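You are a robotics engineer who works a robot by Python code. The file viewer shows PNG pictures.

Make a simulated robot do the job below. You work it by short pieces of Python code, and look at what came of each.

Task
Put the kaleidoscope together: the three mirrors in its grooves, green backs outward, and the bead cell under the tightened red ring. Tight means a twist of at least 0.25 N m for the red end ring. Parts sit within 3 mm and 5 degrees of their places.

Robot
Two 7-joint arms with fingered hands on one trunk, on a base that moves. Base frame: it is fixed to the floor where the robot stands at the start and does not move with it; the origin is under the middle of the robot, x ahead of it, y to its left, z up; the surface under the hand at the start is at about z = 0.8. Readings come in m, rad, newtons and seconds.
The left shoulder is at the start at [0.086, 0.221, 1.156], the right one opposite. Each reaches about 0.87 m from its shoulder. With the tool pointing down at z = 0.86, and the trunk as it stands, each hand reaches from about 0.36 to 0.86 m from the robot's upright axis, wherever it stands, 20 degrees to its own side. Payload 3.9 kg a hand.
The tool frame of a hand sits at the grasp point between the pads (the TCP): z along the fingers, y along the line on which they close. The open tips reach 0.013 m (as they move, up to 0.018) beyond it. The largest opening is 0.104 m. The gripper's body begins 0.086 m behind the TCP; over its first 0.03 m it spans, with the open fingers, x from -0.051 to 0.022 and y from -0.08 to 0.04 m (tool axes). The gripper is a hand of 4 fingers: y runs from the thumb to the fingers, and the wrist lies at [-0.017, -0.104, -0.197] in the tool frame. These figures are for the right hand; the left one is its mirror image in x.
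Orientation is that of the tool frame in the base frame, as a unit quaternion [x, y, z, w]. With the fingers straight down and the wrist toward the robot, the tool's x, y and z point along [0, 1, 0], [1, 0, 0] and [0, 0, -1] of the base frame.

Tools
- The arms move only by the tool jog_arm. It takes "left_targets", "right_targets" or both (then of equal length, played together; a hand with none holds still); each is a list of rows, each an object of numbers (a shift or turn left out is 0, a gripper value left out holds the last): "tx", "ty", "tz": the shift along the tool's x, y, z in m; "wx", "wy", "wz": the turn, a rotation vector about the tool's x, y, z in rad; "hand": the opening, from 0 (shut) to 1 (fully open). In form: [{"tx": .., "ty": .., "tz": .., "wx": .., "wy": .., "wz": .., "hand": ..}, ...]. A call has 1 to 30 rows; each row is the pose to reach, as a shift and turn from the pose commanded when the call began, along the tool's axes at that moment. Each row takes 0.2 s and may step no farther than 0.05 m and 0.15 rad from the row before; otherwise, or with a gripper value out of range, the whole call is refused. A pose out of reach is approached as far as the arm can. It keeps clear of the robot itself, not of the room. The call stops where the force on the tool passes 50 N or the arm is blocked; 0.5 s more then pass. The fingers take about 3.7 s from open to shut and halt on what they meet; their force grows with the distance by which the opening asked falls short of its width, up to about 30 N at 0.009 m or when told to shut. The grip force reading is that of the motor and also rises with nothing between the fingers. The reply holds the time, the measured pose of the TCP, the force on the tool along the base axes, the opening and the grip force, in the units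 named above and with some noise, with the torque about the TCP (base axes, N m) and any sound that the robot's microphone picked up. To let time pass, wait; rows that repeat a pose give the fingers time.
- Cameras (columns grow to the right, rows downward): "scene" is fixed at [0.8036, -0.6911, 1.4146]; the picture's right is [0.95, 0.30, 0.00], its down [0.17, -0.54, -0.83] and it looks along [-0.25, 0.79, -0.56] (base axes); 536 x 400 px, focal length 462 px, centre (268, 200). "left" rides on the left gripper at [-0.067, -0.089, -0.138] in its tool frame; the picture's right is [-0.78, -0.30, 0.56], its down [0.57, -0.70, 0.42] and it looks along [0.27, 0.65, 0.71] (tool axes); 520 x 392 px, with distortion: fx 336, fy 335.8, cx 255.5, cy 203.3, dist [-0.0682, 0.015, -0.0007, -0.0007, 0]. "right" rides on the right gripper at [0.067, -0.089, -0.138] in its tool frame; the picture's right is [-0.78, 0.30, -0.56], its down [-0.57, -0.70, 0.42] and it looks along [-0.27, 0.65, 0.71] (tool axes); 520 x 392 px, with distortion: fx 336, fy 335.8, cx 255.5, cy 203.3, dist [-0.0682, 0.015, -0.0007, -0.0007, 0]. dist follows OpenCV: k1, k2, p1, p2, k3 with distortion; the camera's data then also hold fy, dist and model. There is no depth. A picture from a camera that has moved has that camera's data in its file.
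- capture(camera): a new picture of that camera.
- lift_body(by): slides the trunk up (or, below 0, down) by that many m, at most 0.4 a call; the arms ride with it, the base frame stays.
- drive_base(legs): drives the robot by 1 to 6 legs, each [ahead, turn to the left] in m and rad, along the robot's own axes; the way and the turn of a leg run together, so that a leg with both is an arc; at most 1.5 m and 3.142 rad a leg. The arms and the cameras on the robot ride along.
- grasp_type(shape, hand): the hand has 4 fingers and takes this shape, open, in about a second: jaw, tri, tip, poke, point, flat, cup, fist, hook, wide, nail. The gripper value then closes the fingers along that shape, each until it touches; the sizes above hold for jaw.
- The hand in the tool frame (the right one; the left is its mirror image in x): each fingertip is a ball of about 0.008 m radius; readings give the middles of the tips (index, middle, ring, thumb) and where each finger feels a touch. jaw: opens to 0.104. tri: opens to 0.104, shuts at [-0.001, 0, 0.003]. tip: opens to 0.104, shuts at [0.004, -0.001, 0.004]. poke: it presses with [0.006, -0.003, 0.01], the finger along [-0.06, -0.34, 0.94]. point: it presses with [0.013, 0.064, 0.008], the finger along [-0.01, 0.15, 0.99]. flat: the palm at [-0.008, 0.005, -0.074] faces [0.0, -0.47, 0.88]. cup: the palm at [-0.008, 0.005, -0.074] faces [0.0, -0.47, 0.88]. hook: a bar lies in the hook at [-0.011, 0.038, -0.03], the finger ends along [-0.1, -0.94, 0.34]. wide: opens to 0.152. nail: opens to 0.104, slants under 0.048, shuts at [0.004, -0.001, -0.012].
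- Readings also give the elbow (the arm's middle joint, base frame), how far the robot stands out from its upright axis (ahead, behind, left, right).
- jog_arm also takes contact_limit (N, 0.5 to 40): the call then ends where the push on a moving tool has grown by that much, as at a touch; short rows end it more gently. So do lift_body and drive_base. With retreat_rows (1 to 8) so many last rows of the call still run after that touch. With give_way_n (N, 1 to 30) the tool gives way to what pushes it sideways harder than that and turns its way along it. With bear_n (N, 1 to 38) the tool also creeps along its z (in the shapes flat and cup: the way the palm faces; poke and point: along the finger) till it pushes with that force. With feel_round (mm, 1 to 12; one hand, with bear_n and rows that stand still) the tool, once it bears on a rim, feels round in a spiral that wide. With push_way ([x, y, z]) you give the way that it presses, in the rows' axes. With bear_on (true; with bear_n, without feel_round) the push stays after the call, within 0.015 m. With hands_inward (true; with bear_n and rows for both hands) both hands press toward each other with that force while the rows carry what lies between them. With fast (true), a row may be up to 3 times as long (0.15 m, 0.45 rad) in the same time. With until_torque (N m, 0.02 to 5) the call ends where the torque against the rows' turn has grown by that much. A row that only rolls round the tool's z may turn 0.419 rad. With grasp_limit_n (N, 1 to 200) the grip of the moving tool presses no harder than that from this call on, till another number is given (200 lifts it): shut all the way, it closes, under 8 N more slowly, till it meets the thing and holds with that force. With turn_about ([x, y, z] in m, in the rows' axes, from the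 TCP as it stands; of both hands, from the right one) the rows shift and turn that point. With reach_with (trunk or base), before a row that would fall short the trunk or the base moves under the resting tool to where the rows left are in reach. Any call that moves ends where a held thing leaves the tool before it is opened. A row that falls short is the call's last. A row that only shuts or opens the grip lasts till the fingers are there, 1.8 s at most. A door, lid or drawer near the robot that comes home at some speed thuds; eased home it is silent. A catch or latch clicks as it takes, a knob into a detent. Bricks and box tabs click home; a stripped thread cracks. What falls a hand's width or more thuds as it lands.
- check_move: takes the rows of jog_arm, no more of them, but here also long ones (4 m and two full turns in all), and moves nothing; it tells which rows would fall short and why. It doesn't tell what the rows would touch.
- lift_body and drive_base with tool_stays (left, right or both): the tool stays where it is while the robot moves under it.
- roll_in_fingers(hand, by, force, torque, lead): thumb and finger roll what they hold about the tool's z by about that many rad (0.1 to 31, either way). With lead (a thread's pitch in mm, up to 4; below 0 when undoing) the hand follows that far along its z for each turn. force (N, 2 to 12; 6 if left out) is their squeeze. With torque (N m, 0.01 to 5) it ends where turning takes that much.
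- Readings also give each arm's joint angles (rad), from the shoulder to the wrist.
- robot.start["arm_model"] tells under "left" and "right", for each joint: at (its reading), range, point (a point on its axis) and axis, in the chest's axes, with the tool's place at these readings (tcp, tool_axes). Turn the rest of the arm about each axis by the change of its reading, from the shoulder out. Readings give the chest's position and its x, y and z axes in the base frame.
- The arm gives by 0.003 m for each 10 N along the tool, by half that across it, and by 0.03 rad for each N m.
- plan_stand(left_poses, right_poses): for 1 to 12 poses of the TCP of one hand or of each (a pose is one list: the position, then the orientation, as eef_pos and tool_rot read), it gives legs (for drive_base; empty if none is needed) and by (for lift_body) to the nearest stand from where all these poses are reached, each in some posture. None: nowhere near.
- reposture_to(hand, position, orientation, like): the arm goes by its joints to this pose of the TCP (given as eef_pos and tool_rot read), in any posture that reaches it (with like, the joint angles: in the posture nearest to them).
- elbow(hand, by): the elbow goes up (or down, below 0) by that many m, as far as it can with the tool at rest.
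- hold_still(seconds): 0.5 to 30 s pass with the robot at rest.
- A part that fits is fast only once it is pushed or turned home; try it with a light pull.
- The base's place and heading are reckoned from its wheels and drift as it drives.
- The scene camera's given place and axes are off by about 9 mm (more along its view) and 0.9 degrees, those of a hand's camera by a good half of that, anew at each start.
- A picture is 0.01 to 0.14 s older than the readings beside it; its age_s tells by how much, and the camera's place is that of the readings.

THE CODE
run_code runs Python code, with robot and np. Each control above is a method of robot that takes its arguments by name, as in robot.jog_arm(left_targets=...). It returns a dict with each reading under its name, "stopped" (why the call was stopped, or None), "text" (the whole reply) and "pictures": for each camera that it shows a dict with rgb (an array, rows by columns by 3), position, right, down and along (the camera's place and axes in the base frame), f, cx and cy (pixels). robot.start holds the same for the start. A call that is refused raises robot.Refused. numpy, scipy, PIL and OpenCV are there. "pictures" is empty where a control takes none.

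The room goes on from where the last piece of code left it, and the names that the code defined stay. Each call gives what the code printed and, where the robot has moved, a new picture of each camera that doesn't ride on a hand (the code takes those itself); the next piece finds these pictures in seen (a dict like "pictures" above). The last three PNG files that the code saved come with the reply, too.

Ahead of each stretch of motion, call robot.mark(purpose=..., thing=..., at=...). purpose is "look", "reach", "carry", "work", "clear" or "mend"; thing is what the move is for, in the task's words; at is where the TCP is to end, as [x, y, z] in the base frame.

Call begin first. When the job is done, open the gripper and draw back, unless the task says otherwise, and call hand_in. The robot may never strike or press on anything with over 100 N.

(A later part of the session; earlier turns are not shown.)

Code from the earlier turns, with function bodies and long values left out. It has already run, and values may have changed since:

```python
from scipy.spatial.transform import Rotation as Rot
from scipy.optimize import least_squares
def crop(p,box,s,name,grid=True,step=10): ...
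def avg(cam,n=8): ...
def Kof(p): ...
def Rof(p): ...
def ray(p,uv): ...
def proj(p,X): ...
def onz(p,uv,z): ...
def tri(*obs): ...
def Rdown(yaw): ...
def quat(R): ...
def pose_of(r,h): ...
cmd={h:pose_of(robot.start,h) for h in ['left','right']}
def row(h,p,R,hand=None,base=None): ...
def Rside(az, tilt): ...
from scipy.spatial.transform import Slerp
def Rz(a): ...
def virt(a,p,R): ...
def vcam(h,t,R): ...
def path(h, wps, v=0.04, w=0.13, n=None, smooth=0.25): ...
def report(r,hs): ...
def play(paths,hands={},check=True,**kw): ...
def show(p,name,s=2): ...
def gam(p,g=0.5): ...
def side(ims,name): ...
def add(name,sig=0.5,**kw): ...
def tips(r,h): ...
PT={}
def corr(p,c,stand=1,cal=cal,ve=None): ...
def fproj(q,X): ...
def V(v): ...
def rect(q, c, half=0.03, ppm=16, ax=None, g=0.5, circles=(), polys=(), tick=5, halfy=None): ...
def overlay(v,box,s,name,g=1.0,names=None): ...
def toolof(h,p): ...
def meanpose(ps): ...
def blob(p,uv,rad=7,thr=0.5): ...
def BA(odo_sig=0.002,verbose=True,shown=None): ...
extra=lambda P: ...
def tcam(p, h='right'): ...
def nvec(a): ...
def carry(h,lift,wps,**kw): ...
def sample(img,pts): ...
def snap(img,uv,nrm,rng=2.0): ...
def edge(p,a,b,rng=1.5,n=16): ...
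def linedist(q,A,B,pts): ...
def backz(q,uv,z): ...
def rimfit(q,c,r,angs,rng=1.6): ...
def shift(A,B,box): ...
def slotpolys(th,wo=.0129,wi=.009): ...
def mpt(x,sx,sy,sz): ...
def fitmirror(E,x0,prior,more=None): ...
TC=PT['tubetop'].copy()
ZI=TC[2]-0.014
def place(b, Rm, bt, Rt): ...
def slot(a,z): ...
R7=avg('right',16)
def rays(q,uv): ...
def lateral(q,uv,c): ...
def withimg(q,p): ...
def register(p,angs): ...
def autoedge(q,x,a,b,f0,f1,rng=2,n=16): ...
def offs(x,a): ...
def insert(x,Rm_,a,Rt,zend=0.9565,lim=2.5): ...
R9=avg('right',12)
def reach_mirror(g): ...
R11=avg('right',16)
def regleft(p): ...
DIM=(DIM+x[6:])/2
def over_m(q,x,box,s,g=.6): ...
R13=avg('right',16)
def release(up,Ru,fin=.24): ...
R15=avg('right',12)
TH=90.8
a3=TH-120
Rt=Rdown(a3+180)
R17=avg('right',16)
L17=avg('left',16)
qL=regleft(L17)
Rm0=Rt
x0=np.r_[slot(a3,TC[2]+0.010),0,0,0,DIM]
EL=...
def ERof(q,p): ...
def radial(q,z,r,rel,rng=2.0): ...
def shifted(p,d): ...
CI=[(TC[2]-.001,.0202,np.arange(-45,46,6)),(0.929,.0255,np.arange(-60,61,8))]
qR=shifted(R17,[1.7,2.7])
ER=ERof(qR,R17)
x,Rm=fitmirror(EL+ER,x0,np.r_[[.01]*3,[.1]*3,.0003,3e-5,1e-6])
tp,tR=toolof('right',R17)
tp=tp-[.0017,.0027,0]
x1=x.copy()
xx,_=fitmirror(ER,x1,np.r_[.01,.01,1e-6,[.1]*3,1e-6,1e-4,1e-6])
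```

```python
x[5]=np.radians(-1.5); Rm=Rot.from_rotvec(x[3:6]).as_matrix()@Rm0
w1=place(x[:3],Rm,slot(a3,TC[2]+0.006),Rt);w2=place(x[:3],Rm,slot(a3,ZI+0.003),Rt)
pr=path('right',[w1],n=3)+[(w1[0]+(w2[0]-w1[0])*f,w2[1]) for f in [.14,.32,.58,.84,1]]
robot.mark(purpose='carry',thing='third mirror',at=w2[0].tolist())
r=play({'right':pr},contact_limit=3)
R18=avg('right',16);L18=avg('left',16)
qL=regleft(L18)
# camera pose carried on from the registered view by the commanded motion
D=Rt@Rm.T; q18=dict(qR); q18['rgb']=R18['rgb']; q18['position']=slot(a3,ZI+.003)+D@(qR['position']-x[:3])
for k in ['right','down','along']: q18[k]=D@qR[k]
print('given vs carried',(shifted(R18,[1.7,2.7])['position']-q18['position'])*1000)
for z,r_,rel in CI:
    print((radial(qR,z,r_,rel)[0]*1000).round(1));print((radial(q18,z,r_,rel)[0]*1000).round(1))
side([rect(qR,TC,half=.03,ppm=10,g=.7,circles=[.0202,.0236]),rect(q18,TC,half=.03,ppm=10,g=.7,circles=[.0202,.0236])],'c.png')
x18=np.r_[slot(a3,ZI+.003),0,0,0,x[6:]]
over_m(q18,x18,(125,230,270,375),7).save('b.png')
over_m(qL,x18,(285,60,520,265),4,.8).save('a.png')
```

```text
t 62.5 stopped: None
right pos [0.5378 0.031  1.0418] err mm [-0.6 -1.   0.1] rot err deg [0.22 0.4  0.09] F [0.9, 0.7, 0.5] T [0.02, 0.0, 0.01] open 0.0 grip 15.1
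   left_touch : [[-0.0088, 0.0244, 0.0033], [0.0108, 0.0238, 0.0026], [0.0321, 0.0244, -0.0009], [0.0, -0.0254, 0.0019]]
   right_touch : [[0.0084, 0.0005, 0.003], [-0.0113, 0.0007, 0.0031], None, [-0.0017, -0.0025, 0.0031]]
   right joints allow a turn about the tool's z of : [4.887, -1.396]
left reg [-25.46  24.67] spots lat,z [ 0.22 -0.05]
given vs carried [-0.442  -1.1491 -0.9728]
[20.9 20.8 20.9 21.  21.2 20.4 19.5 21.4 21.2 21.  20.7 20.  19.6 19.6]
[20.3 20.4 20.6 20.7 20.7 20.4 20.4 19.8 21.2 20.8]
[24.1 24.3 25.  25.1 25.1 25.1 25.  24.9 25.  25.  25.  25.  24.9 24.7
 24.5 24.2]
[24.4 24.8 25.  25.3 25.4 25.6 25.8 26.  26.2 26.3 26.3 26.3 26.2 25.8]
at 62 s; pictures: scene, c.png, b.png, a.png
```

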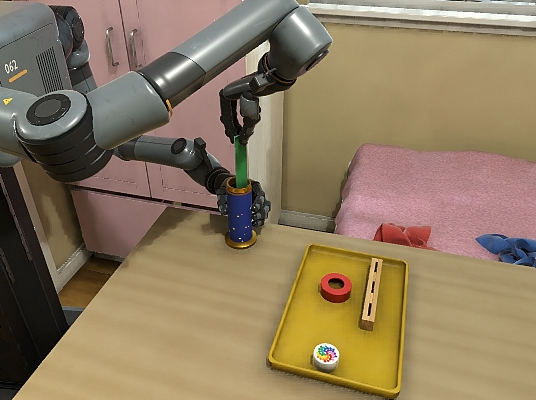

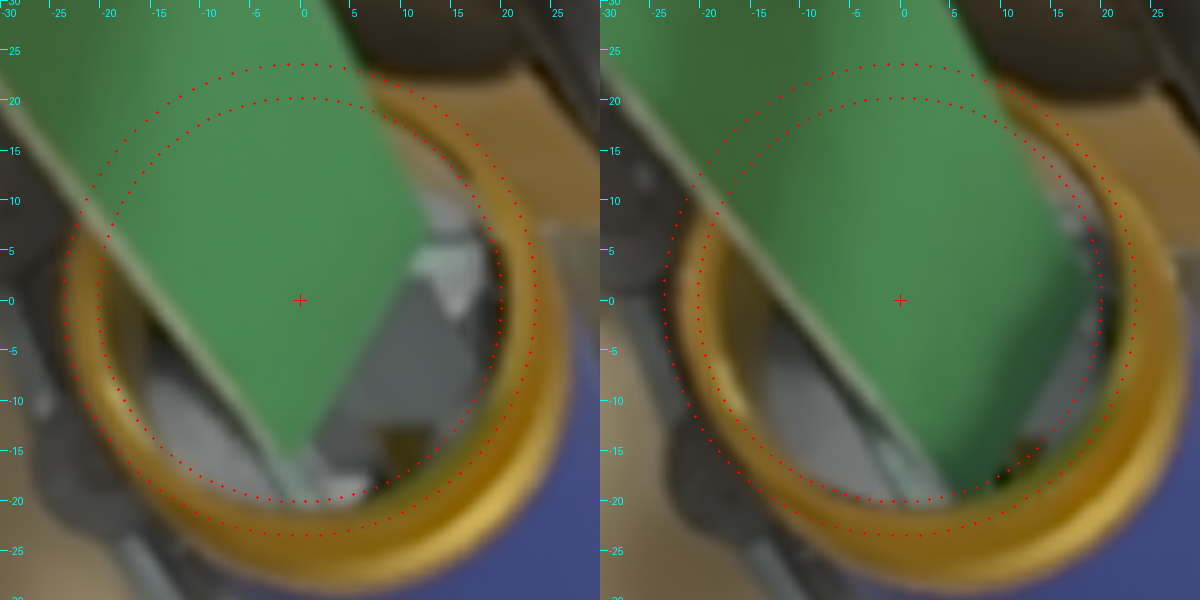

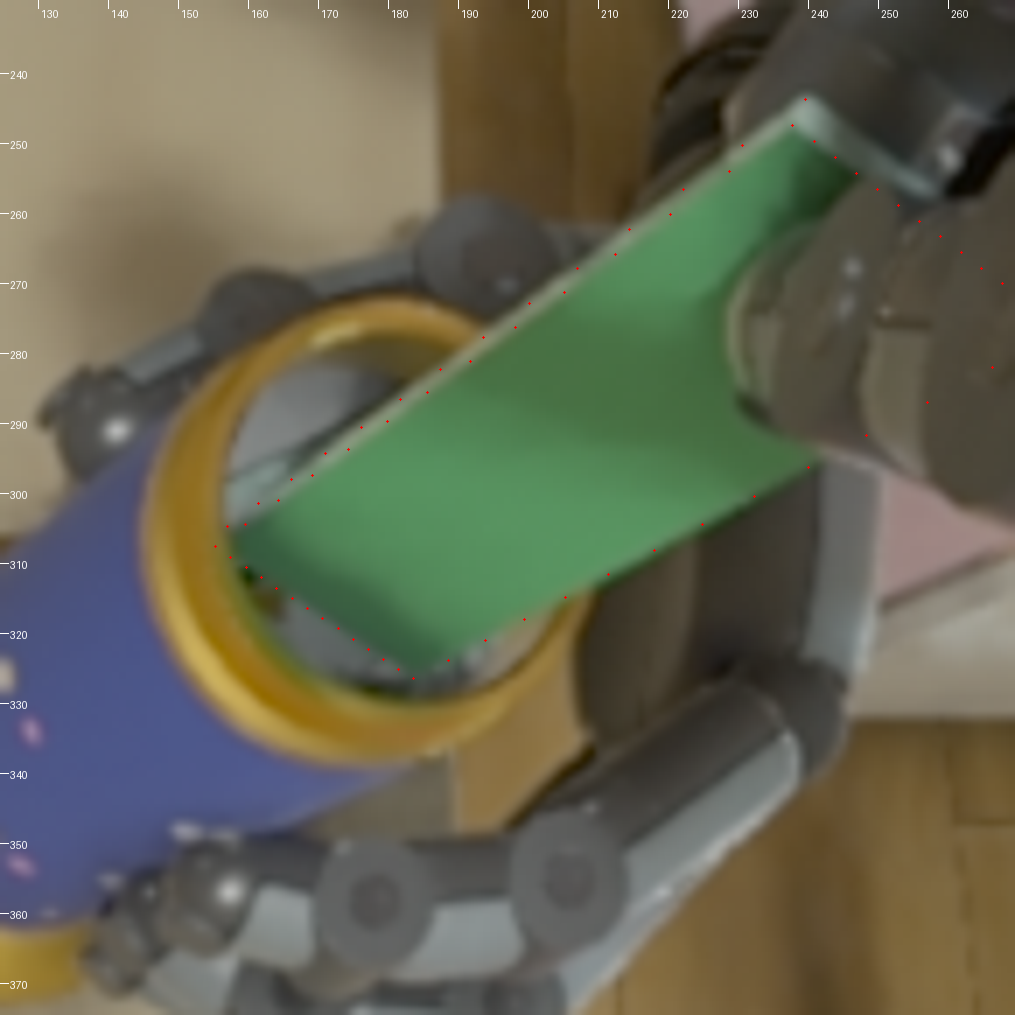

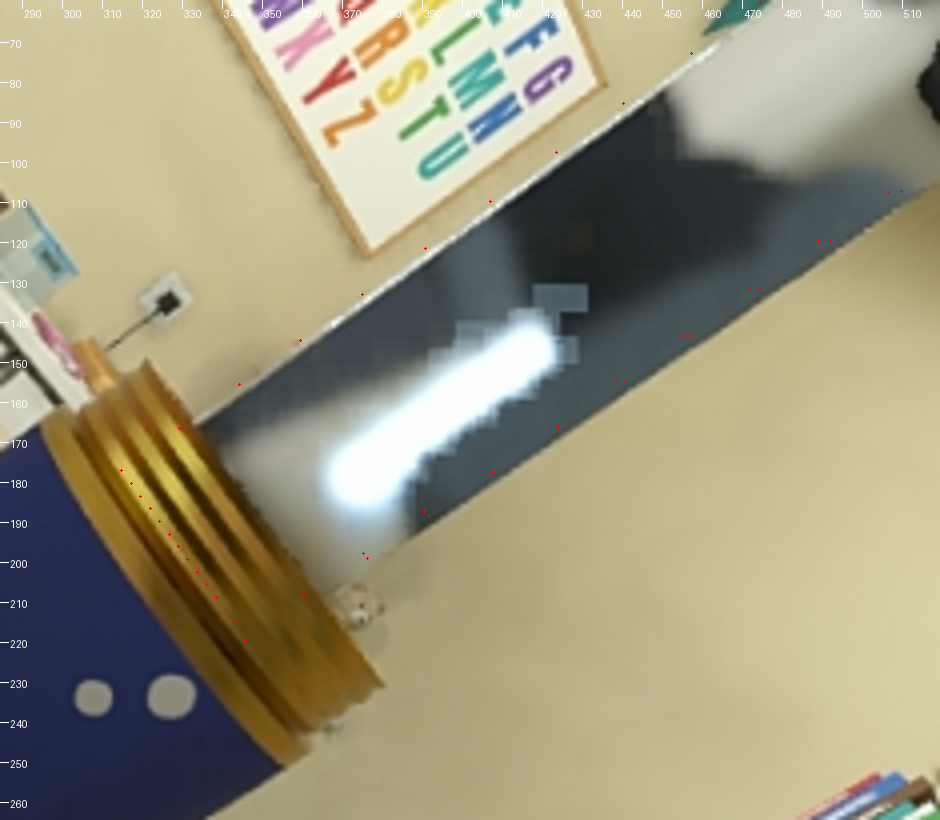

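```python
def match_rim(qa,qb,angs=(175,400),z=None):
    a=np.radians(np.arange(angs[0],angs[1],2)); rr=np.arange(.0215,.0285,.0003)
    A,Rr=np.meshgrid(a,rr); X=np.c_[TC[0]+(Rr*np.cos(A)).ravel(),TC[1]+(Rr*np.sin(A)).ravel(),np.full(A.size,TC[2]-.002)]
    Ia=sample(qa['rgb'],fproj(qa,X))
    s=least_squares(lambda d:((sample(qb['rgb'],fproj(qb,X+np.r_[d[:2]/1000,0]))*d[2]-Ia)/10).ravel(),[0.01,0.01,1],loss='soft_l1',diff_step=None,x_scale=[1,1,.1])
    return s.x
d=match_rim(qR,q18); print(d, match_rim(qR,q18,(200,350)))
q18r=dict(q18); q18r['position']=q18['position']-np.r_[d[:2]/1000,0]
EL=[(qL,(-1,1,0),(-1,1,1),edge(L18,(335,164.3),(449,81.5)),.3),(qL,(1,1,0),(1,1,1),edge(L18,(390,191.5),(512,109.5)),.3)]
ER=[(q18r,)+e[1:] for e in ERof(qR,R17)]
x18f,Rm18=fitmirror(EL+ER,x18,np.r_[.003,.003,.0004,[.02]*3,.0003,3e-5,1e-6]); offs(x18f,a3)
xx,_=fitmirror(ER,x18,np.r_[.01,.01,1e-6,[.1]*3,1e-6,1e-4,1e-6]); offs(xx,a3)
```

```text
[1.7428 0.1629 1.0136] [1.7266 0.1574 1.0262]
edge mean res px [0.03, -0.08, -0.17, 0.05, 0.02, -0.02]
fit [0.5393 0.0304 0.9322] [ 0.17 -0.12  0.13] [116.531   26.5025   2.7   ]
offset outward -1.45  along -0.64  height 3.03
edge mean res px [-0.01, 0.02, 0.0, -0.0]
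fit [0.5392 0.0303 0.9321] [-0.01 -0.07  0.25] [116.4538  26.4868   2.7   ]
offset outward -1.46  along -0.77  height 3.00
at 62 s; pictures: none, as the robot has not moved
```

```python
x18f[:3]-=0.0002*nvec(a3)
w2=place(x18f[:3],Rt,slot(a3,x18f[2]-0.0005),Rt); dm=w2[0]-cmd['right'][0]
robot.mark(purpose='carry',thing='third mirror',at=w2[0].tolist())
r=play({'right':path('right',[w2],n=2)},contact_limit=3)
R19=avg('right',16);L19=avg('left',16)
qL=regleft(L19)
q19=withimg(q18r,R19); q19['position']=q18r['position']+dm
print('given vs carried',(shifted(R19,[1.7,2.7])['position']-q19['position'])*1000)
d=match_rim(qR,q19); print(d); q19['position']=q19['position']-np.r_[d[:2]/1000,0]
x19=np.r_[slot(a3,ZI+.0022),0,0,0,x[6:]]
EL=[(qL,(-1,1,0),(-1,1,1),edge(L19,(335,163.3),(449,80.5),2.2),.3),(qL,(1,1,0),(1,1,1),edge(L19,(390,190.5),(512,108.5),2.2),.3)]
ER=ERof(q19,R19)
x19f,Rm19=fitmirror(EL+ER,x19,np.r_[.003,.003,.0004,[.02]*3,.0003,3e-5,1e-6]); offs(x19f,a3)
over_m(q19,x19f,(125,230,270,375),7).save('a.png')
```

```text
t 63.4 stopped: None
right pos [0.5407 0.0318 1.0411] err mm [ 0.5  0.1 -0.1] rot err deg [0.22 0.4  0.09] F [-0.9, -0.2, 0.1] T [-0.03, 0.01, 0.0] open 0.0 grip 15.3
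   left_touch : [[-0.0086, 0.0243, 0.0029], [0.0111, 0.0239, 0.0034], [0.0321, 0.0244, -0.0009], [-0.0004, -0.0249, 0.0018]]
   right_touch : [[0.0071, 0.0006, 0.0034], [-0.011, 0.0, 0.0029], None, [-0.0011, -0.0016, 0.0027]]
   right joints allow a turn about the tool's z of : [4.887, -1.396]
left reg [-25.45  24.7 ] spots lat,z [ 0.22 -0.07]
given vs carried [ 1.2505 -0.3468 -1.9812]
[ 0.6018 -0.7327  1.0166]
edge mean res px [0.02, -0.11, -0.19, -0.08, 0.03, -0.09]
fit [0.5404 0.0309 0.9317] [ 0.24 -0.08 -0.15] [116.5657  26.5049   2.7   ]
offset outward -0.70  along 0.36  height 2.53
at 63 s; pictures: scene, a.png
```

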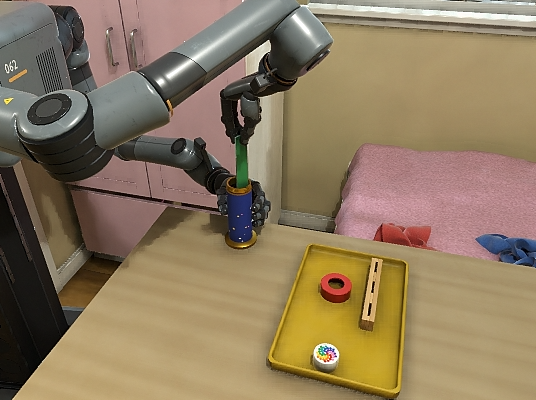

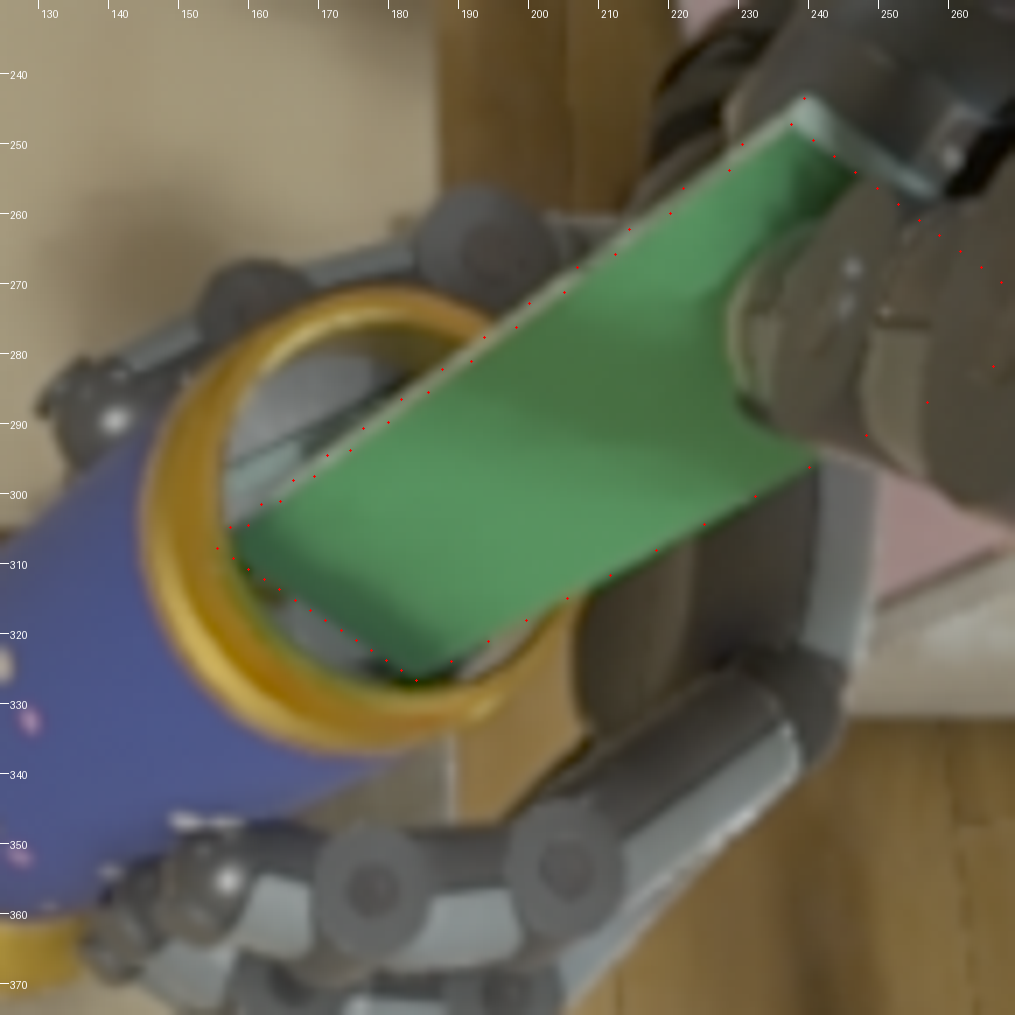

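```python
x19f[:3]-=0.00015*nvec(a3)
pr=insert(x19f,Rt,a3,Rt); pr=[(pr[0][0]+[0,0,.0007],pr[0][1])]+pr
robot.mark(purpose='carry',thing='third mirror',at=pr[-1][0].tolist())
r=play({'right':pr},contact_limit=2.5)
R20=avg('right');L20=avg('left')
crop(gam(L20,.7),(285,75,520,285),4,'a.png');crop(gam(R20,.6),(120,190,330,380),5,'b.png')
```

```text
t 68.9 stopped: None
right pos [0.5407 0.031  0.9561] err mm [-0.   0.  -0.4] rot err deg [0.22 0.4  0.09] F [-0.1, 0.2, -1.2] T [0.03, -0.07, 0.03] open 0.0 grip 14.5
   left_touch : [[-0.0089, 0.0245, 0.0041], [0.0102, 0.0234, 0.0029], [0.0317, 0.0241, -0.0012], [-0.0004, -0.0253, 0.0026]]
   right_touch : [[0.0079, 0.0011, 0.0032], [-0.0115, -0.0002, 0.0027], None, [-0.0004, -0.0023, 0.0032]]
   right joints allow a turn about the tool's z of : [4.189, -1.571]
at 69 s; pictures: scene, a.png, b.png
```

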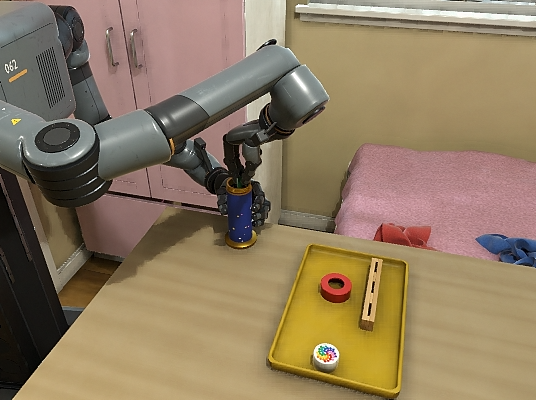

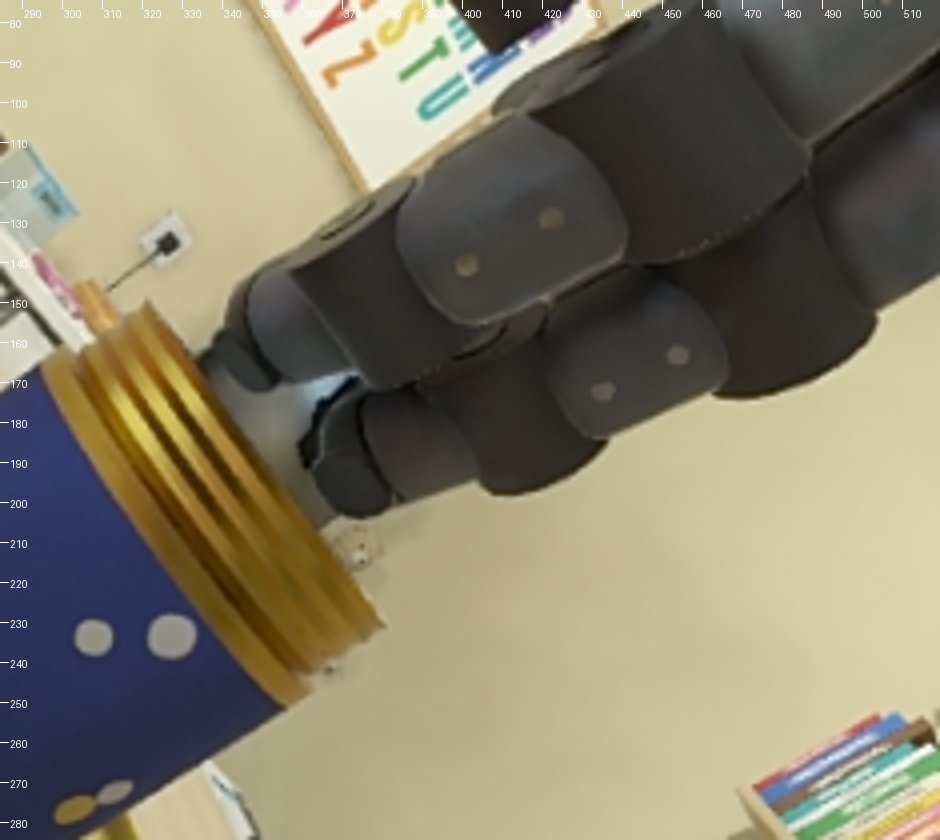

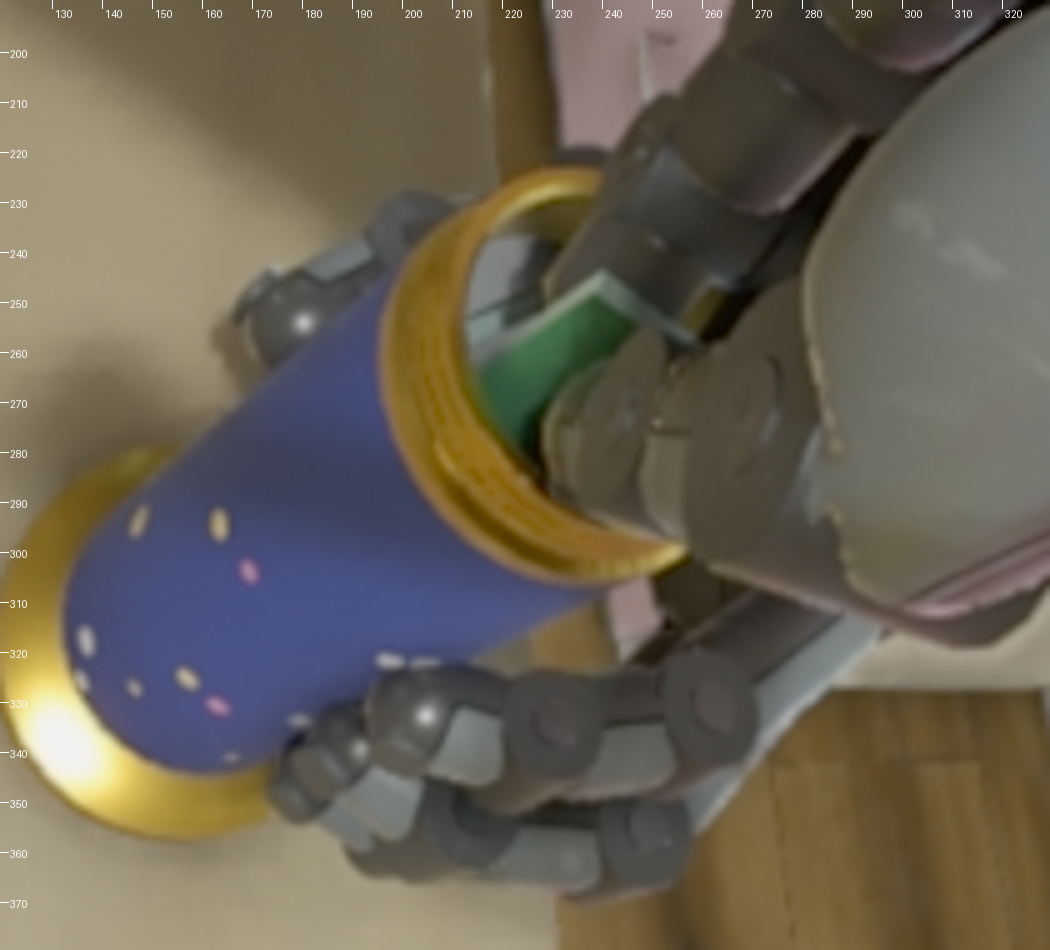

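```python
up=np.array([0.545,0.026,1.009])
robot.mark(purpose='clear',thing='third mirror',at=up.tolist())
r=release(up,Rdown(136),.3)
R21=avg('right',12)
rect(corr(R21,'right'),np.r_[TC[:2],ZI],half=.025,ppm=16,g=.6,polys=slotpolys(TH)).save('c.png')
side([rect(V('R2'),PT['cell'],half=.04,ppm=7,g=.8,circles=[.0195]),rect(V('R2'),np.r_[PT['cell'][:2],.806],half=.04,ppm=7,g=.8,circles=[.0195])],'a.png')
side([rect(V('L1'),PT['ring'],half=.04,ppm=5,g=.8,circles=[.029,.015]),rect(V('L1'),np.r_[PT['ring'][:2],.806],half=.04,ppm=5,g=.8,circles=[.029]),rect(V('L1'),np.r_[PT['cell'][:2],.806],half=.04,ppm=5,g=.8,circles=[.0195])],'b.png')
```

```text
t 71.6 stopped: None
right pos [0.545  0.0257 1.0099] err mm [ 0.  -0.3  0.9] rot err deg [ 0.06  0.15 -0.1 ] F [-1.1, 1.3, -0.1] T [0.02, 0.03, -0.01] open 0.0299 grip 0.1
   left_touch : [[-0.0086, 0.0237, 0.0033], [0.0111, 0.0241, 0.0033], [0.0317, 0.0238, 0.0001], [-0.0001, -0.025, 0.0018]]
   right joints allow a turn about the tool's z of : [4.538, -1.92]
at 72 s; pictures: scene, c.png, a.png, b.png
```

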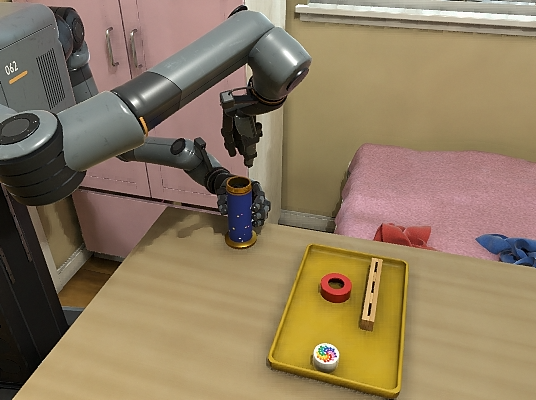

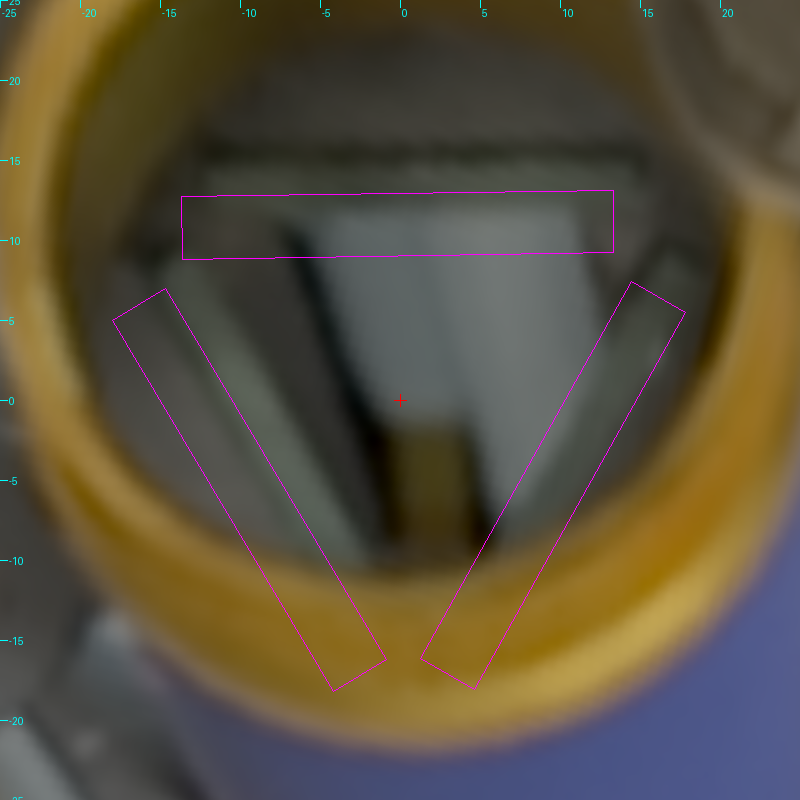

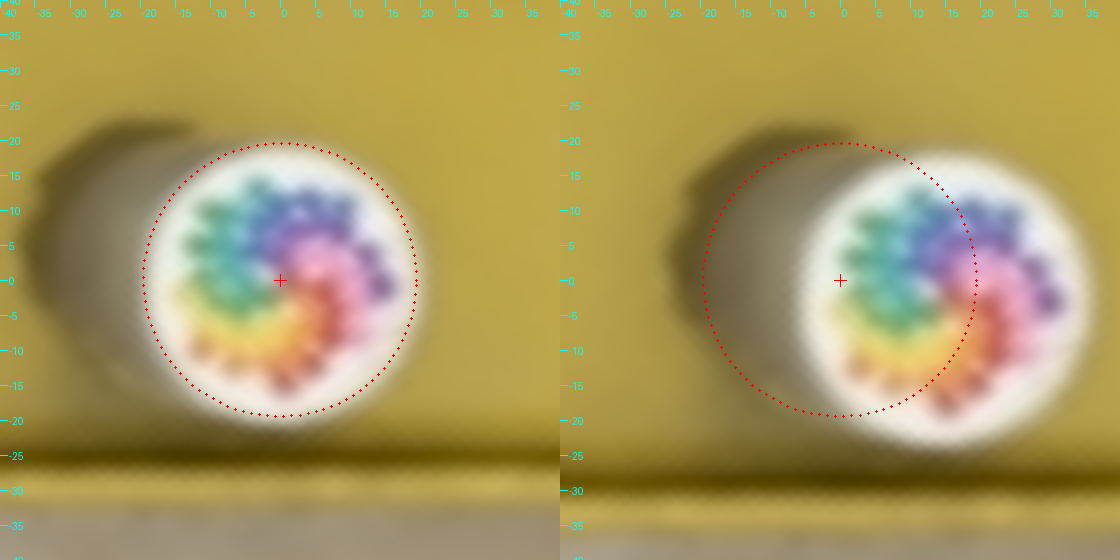

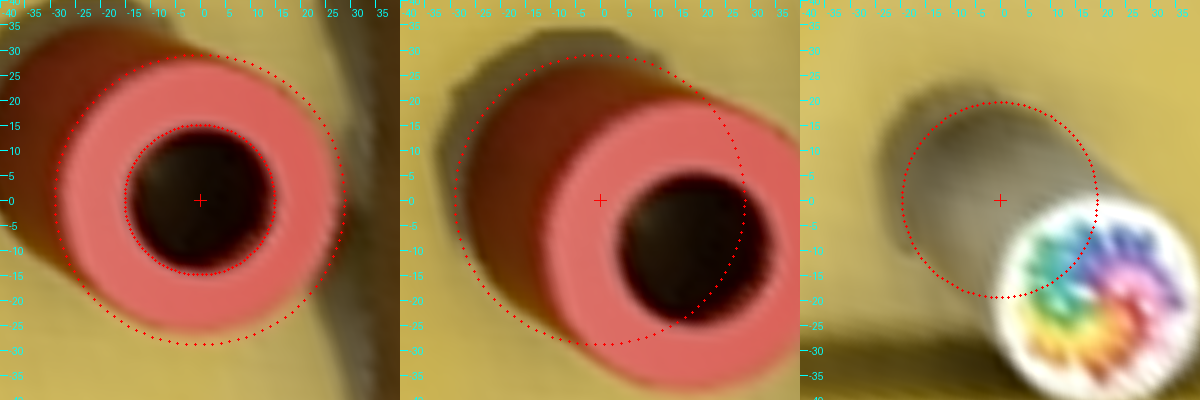

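```python
Rc=Rdown(15); gc=np.r_[PT['cell'][:2],0.8262]-Rc@[-0.001,0.001,0]
sl=Slerp([0,1],Rot.from_matrix([cmd['right'][1],Rc]))
pr=path('right',[([0.64,-0.09,0.99],sl(.42).as_matrix()),(gc+[-0.015,0.015,0.07],sl(.93).as_matrix()),(gc+[0,0,0.03],Rc)],w=0.135)+[(gc+[0,0,0.016],Rc),(gc+[0,0,0.006],Rc),(gc,Rc)]
n=len(pr); print(n)
robot.mark(purpose='reach',thing='bead cell',at=gc.tolist())
r=play({'right':pr+[pr[-1]]*5},hands={'right':list(np.minimum(0.3+0.04*np.arange(1,n+1),0.58))+[.52,.46,.4,0,0]},grasp_limit_n=10)
print(r['right_fingertips'])
R22=avg('right')
crop(gam(R22,.7),(130,170,340,370),4,'a.png')
```

```text
21
t 78.8 stopped: None
right pos [ 0.7579 -0.2191  0.8265] err mm [-1.5 -0.2  0.3] rot err deg [0.1  0.5  0.21] F [0.6, -0.8, 0.5] T [0.0, 0.03, -0.03] open 0.0325 grip 9.8
   left_mean force : [0.3, -0.2, 0.06]
   left_touch : [[-0.0089, 0.024, 0.0047], [0.0108, 0.0239, 0.0034], [0.0321, 0.0236, -0.0003], [0.0001, -0.0255, 0.0017]]
   right_mean force : [0.11, 0.01, 0.09]
   right_touch : [[0.0059, 0.0191, 0.004], [-0.0099, 0.0194, 0.0043], None, [-0.0004, -0.0177, 0.0029]]
   right joints allow a turn about the tool's z of : [1.92, -0.873]
[[0.0085, 0.0235, 0.0038], [-0.0109, 0.0255, 0.0046], [-0.03, -0.0072, -0.0602], [0.0002, -0.0249, 0.0033]]
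at 79 s; pictures: scene, a.png
```

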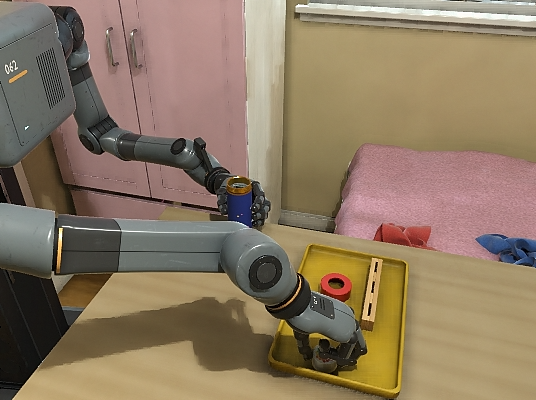

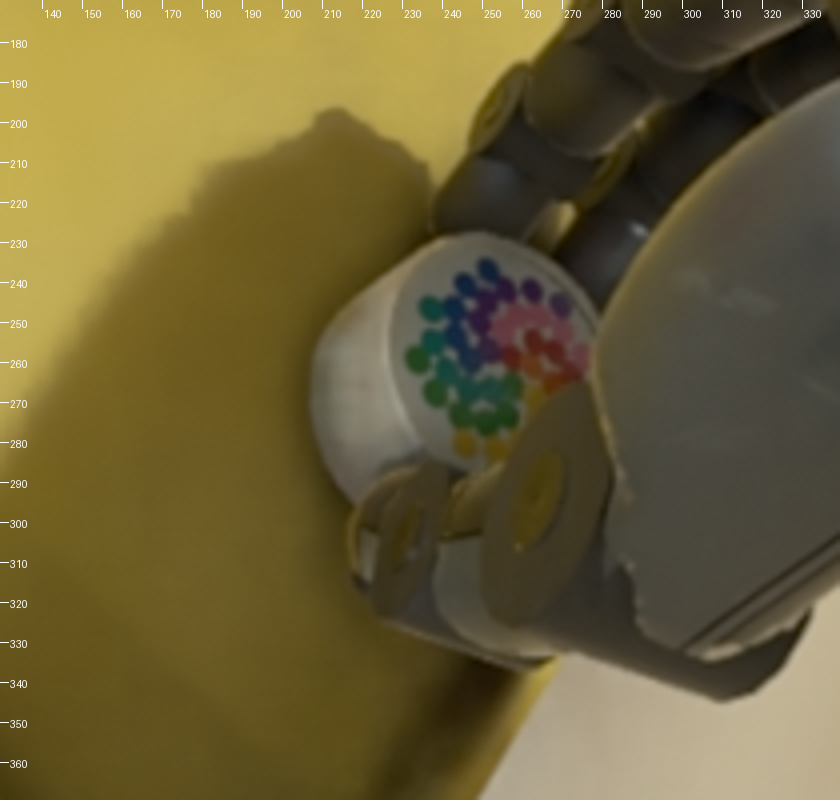

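```python
Rg=Rdown(45); hov=np.r_[TC[:2],0.9716]-Rg@[-0.001,0.0015,0]
pr=carry('right',[0.006,0.018],[([0.73,-0.185,0.895],Rdown(20)),([0.65,-0.095,0.96],Rdown(31)),([0.565,-0.002,0.985],Rdown(42)),(hov,Rg)])
robot.mark(purpose='carry',thing='bead cell',at=hov.tolist())
r=play({'right':pr})
R23=avg('right',12);L23=avg('left',12);S23=avg('scene',12)
crop(gam(L23,.7),(285,95,460,265),6,'a.png');crop(gam(R23,.7),(160,205,300,335),7,'b.png');crop(gam(S23,.8),(210,140,275,205),12,'c.png')
```

```text
t 82.1 stopped: None
right pos [0.5305 0.0356 0.9719] err mm [0.9 0.4 0.3] rot err deg [0.3  0.12 0.08] F [0.1, 0.4, -0.4] T [-0.02, 0.0, 0.01] open 0.0318 grip 9.9
   left_touch : [[-0.0086, 0.0243, 0.0034], [0.0107, 0.025, 0.0035], [0.0333, 0.0241, 0.0], [0.0005, -0.0244, 0.0019]]
   right_touch : [[0.0053, 0.0192, 0.0042], [-0.0105, 0.0195, 0.004], None, [-0.0002, -0.0183, 0.003]]
   right joints allow a turn about the tool's z of : [2.793, -3.665]
at 82 s; pictures: scene, a.png, b.png, c.png
```

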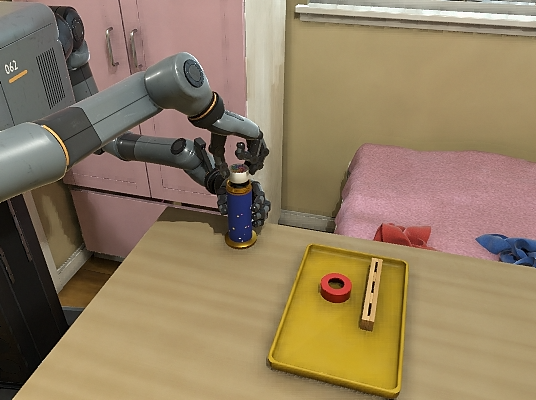

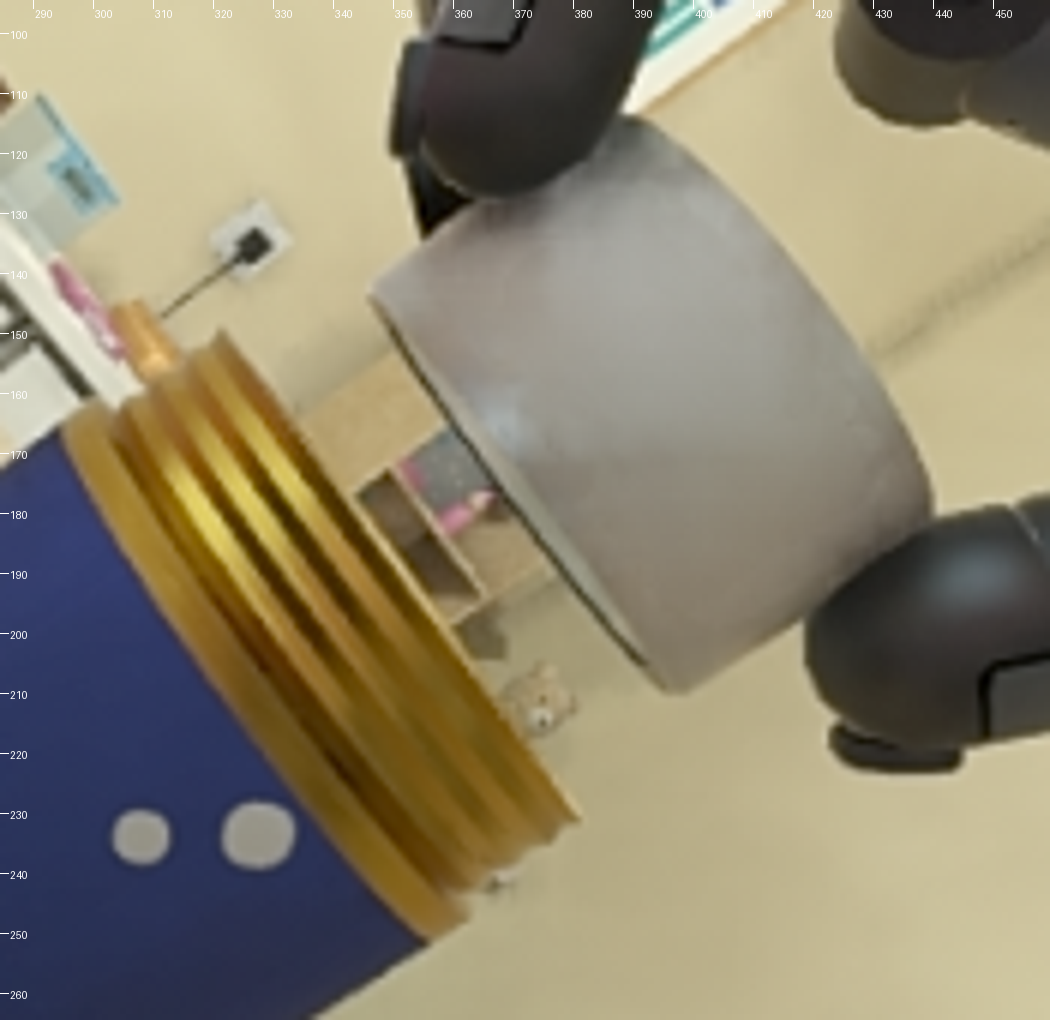

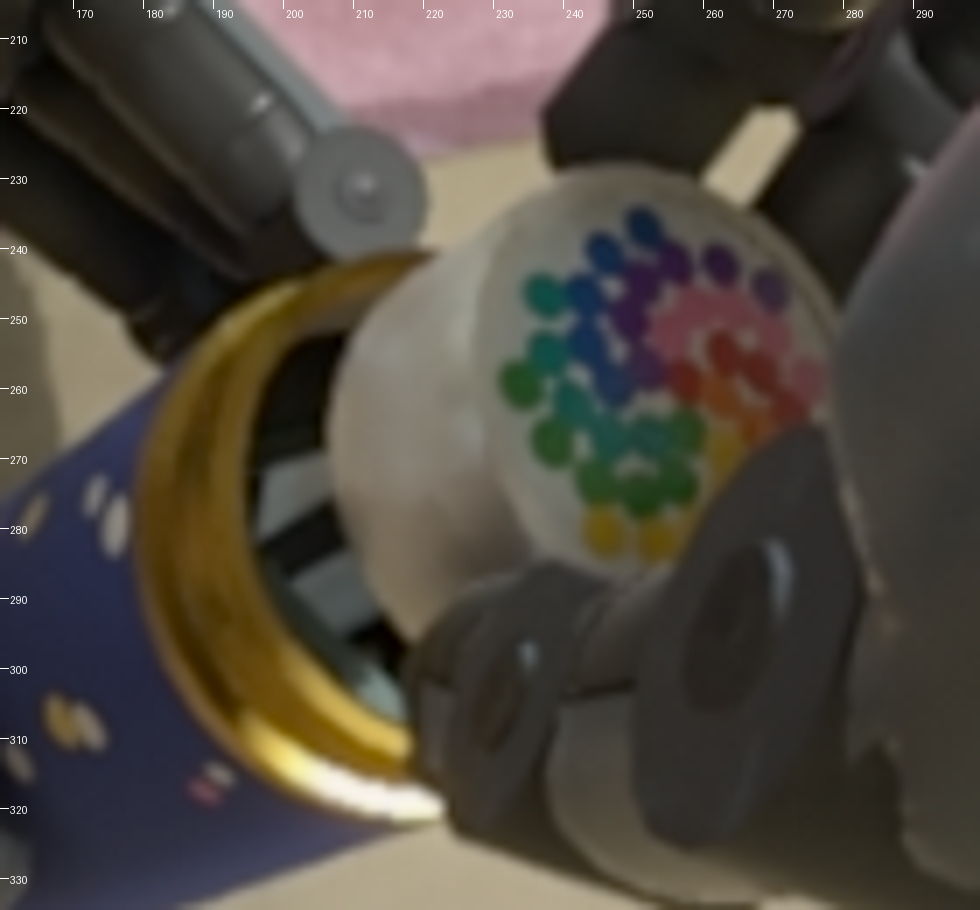

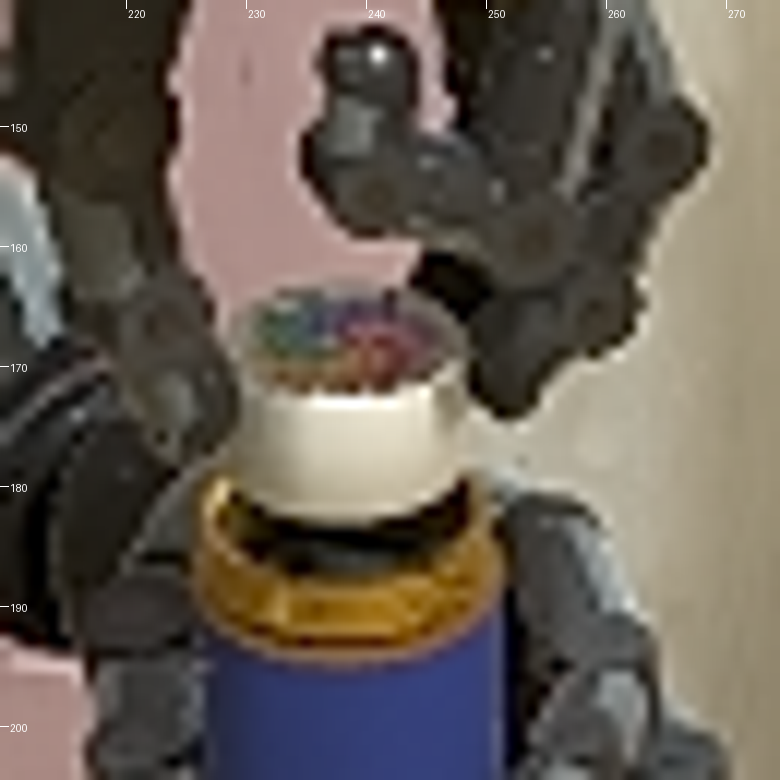

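```python
qL=regleft(L23)
for a,b in [((347.5,141.5),(362,129.3)),((400,209),(417,199))]:
    l,z=lateral(qL,edge(L23,a,b,2,8),TC); print(l.round(2),z.round(4))
print('corners',lateral(qL,[(345.8,143.3),(397.3,210),(389,113.3),(440,180)],TC))
def sideview(q,zc,half=.036,halfy=.03,ppm=13,g=.7):
    d=TC[:2]-q['position'][:2]; d/=np.linalg.norm(d)
    return rect(q,np.r_[TC[:2],zc],half=half,halfy=halfy,ppm=ppm,ax=[[d[1],-d[0],0],[0,0,1]],g=g)
sideview(qL,TC[2]+.01).save('a.png')
qR=corr(R23,'right')
print((radial(qR,*CI[1])[0]*1000).round(1))
for a,b in [((162,275.5),(181,259.5)),((192,332.5),(208,323.8))]:
    print('tube sil',lateral(qR,edge(R23,a,b,2,8),TC)[0].round(2))
print('cell sil',lateral(qR,edge(R23,(223,240),(236,231),2,8),TC)[0].round(2))
pts=np.vstack([edge(R23,(207,261),(206.4,272),2,5),edge(R23,(209,254),(207.3,260),2,4),edge(R23,(207.3,277),(214,292),2.5,6)])
X=backz(qR,pts,0.9518); print('cell bottom',least_squares(lambda c:np.linalg.norm(X[:,:2]-TC[:2]-c,axis=1)-.0192,[0,0]).x*1000)
qS=corr(S23,'scene')
for a,b in [((228.7,176),(228.8,178)),((248.5,173),(248.5,177)),((226.5,196),(226.8,203)),((251.4,196),(251.4,203))]: print('scene',lateral(qS,edge(S23,a,b,1.5,4),TC)[0].round(2))
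```

```text
left reg [-25.38  24.83] spots lat,z [ 0.14 -0.02]
[-19.06 -19.19 -19.22 -19.3  -19.47 -19.68 -19.71 -19.69] [0.9547 0.9559 0.9571 0.9583 0.9594 0.9606 0.9618 0.963 ]
[19.9  19.92 19.94 19.96 19.98 20.05 20.07 20.  ] [0.9554 0.9566 0.9578 0.959  0.9602 0.9614 0.9626 0.9638]
corners (array([-18.8619,  19.4413, -18.1658,  18.8549]), array([0.9536, 0.9542, 0.9764, 0.9762]))
[24.4 24.4 24.4 24.5 24.6 24.4 24.4 24.7 24.9 24.9]
tube sil [-24.94 -24.85 -24.76 -24.82 -24.81 -24.79 -24.78]
tube sil [24.11 24.11 24.12 24.13 24.21]
cell sil [-19.   -18.06 -17.91 -18.1  -18.12 -18.08 -18.05 -17.75]
cell bottom [2.832  0.0979]
scene [-17.82 -19.55 -19.94]
scene [22.34 19.13]
scene [-24.23 -23.9  -25.75 -24.63]
scene [25.63 25.53 25.63 25.33]
at 82 s; pictures: a.png
```

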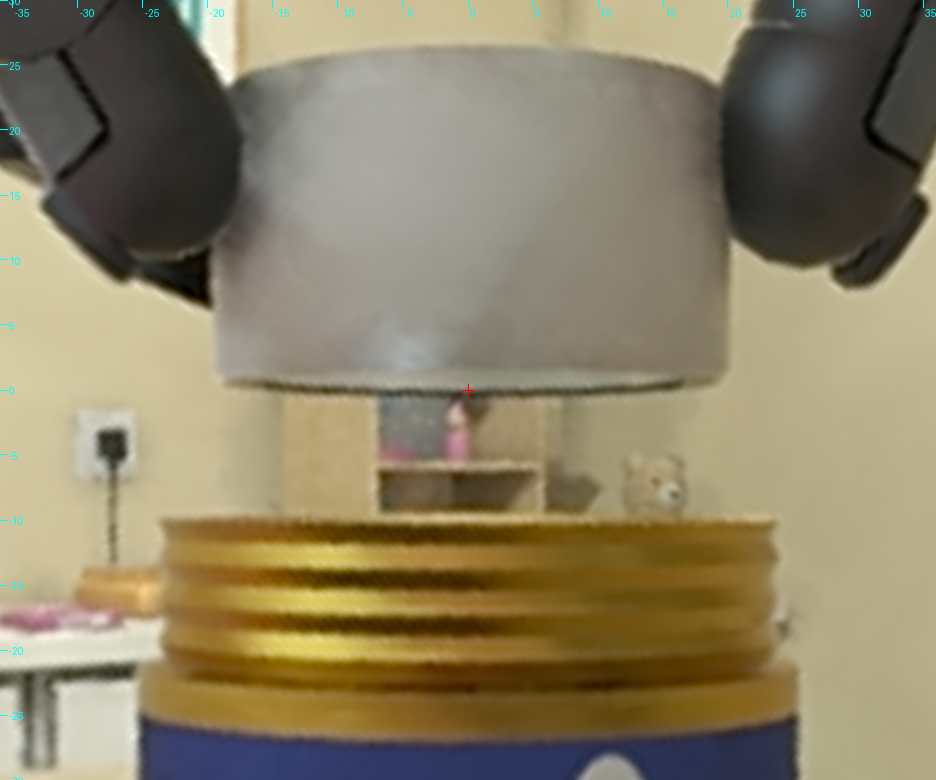

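```python
p,R=cmd['right']; p=p-[0.00125,-0.00115,0]
pr=[(p-[0,0,d],R) for d in [.002,.005,.008,.0105,.013,.015,.0168]]
robot.mark(purpose='carry',thing='bead cell',at=pr[-1][0].tolist())
r=play({'right':pr},contact_limit=2.5)
R24=avg('right');L24=avg('left')
sideview(regleft(L24),TC[2]+.01).save('a.png');crop(gam(R24,.7),(160,205,300,335),7,'b.png')
```

```text
t 84.0 stopped: None
right pos [0.5282 0.0363 0.9548] err mm [-0.1 -0.1  0. ] rot err deg [-0.04 -0.11  0.23] F [1.4, 1.1, 0.9] T [0.0, 0.04, 0.02] open 0.0322 grip 10.1
   left_touch : [[-0.0085, 0.0244, 0.0043], [0.0108, 0.0235, 0.0023], [0.0319, 0.0237, -0.0001], [0.0001, -0.0254, 0.002]]
   right_touch : [[0.0055, 0.0195, 0.0037], [-0.01, 0.0189, 0.0048], None, [-0.0002, -0.0181, 0.0034]]
   right joints allow a turn about the tool's z of : [2.094, -3.665]
left reg [-25.47  24.75] spots lat,z [ 0.28 -0.04]
at 84 s; pictures: scene, a.png, b.png
```

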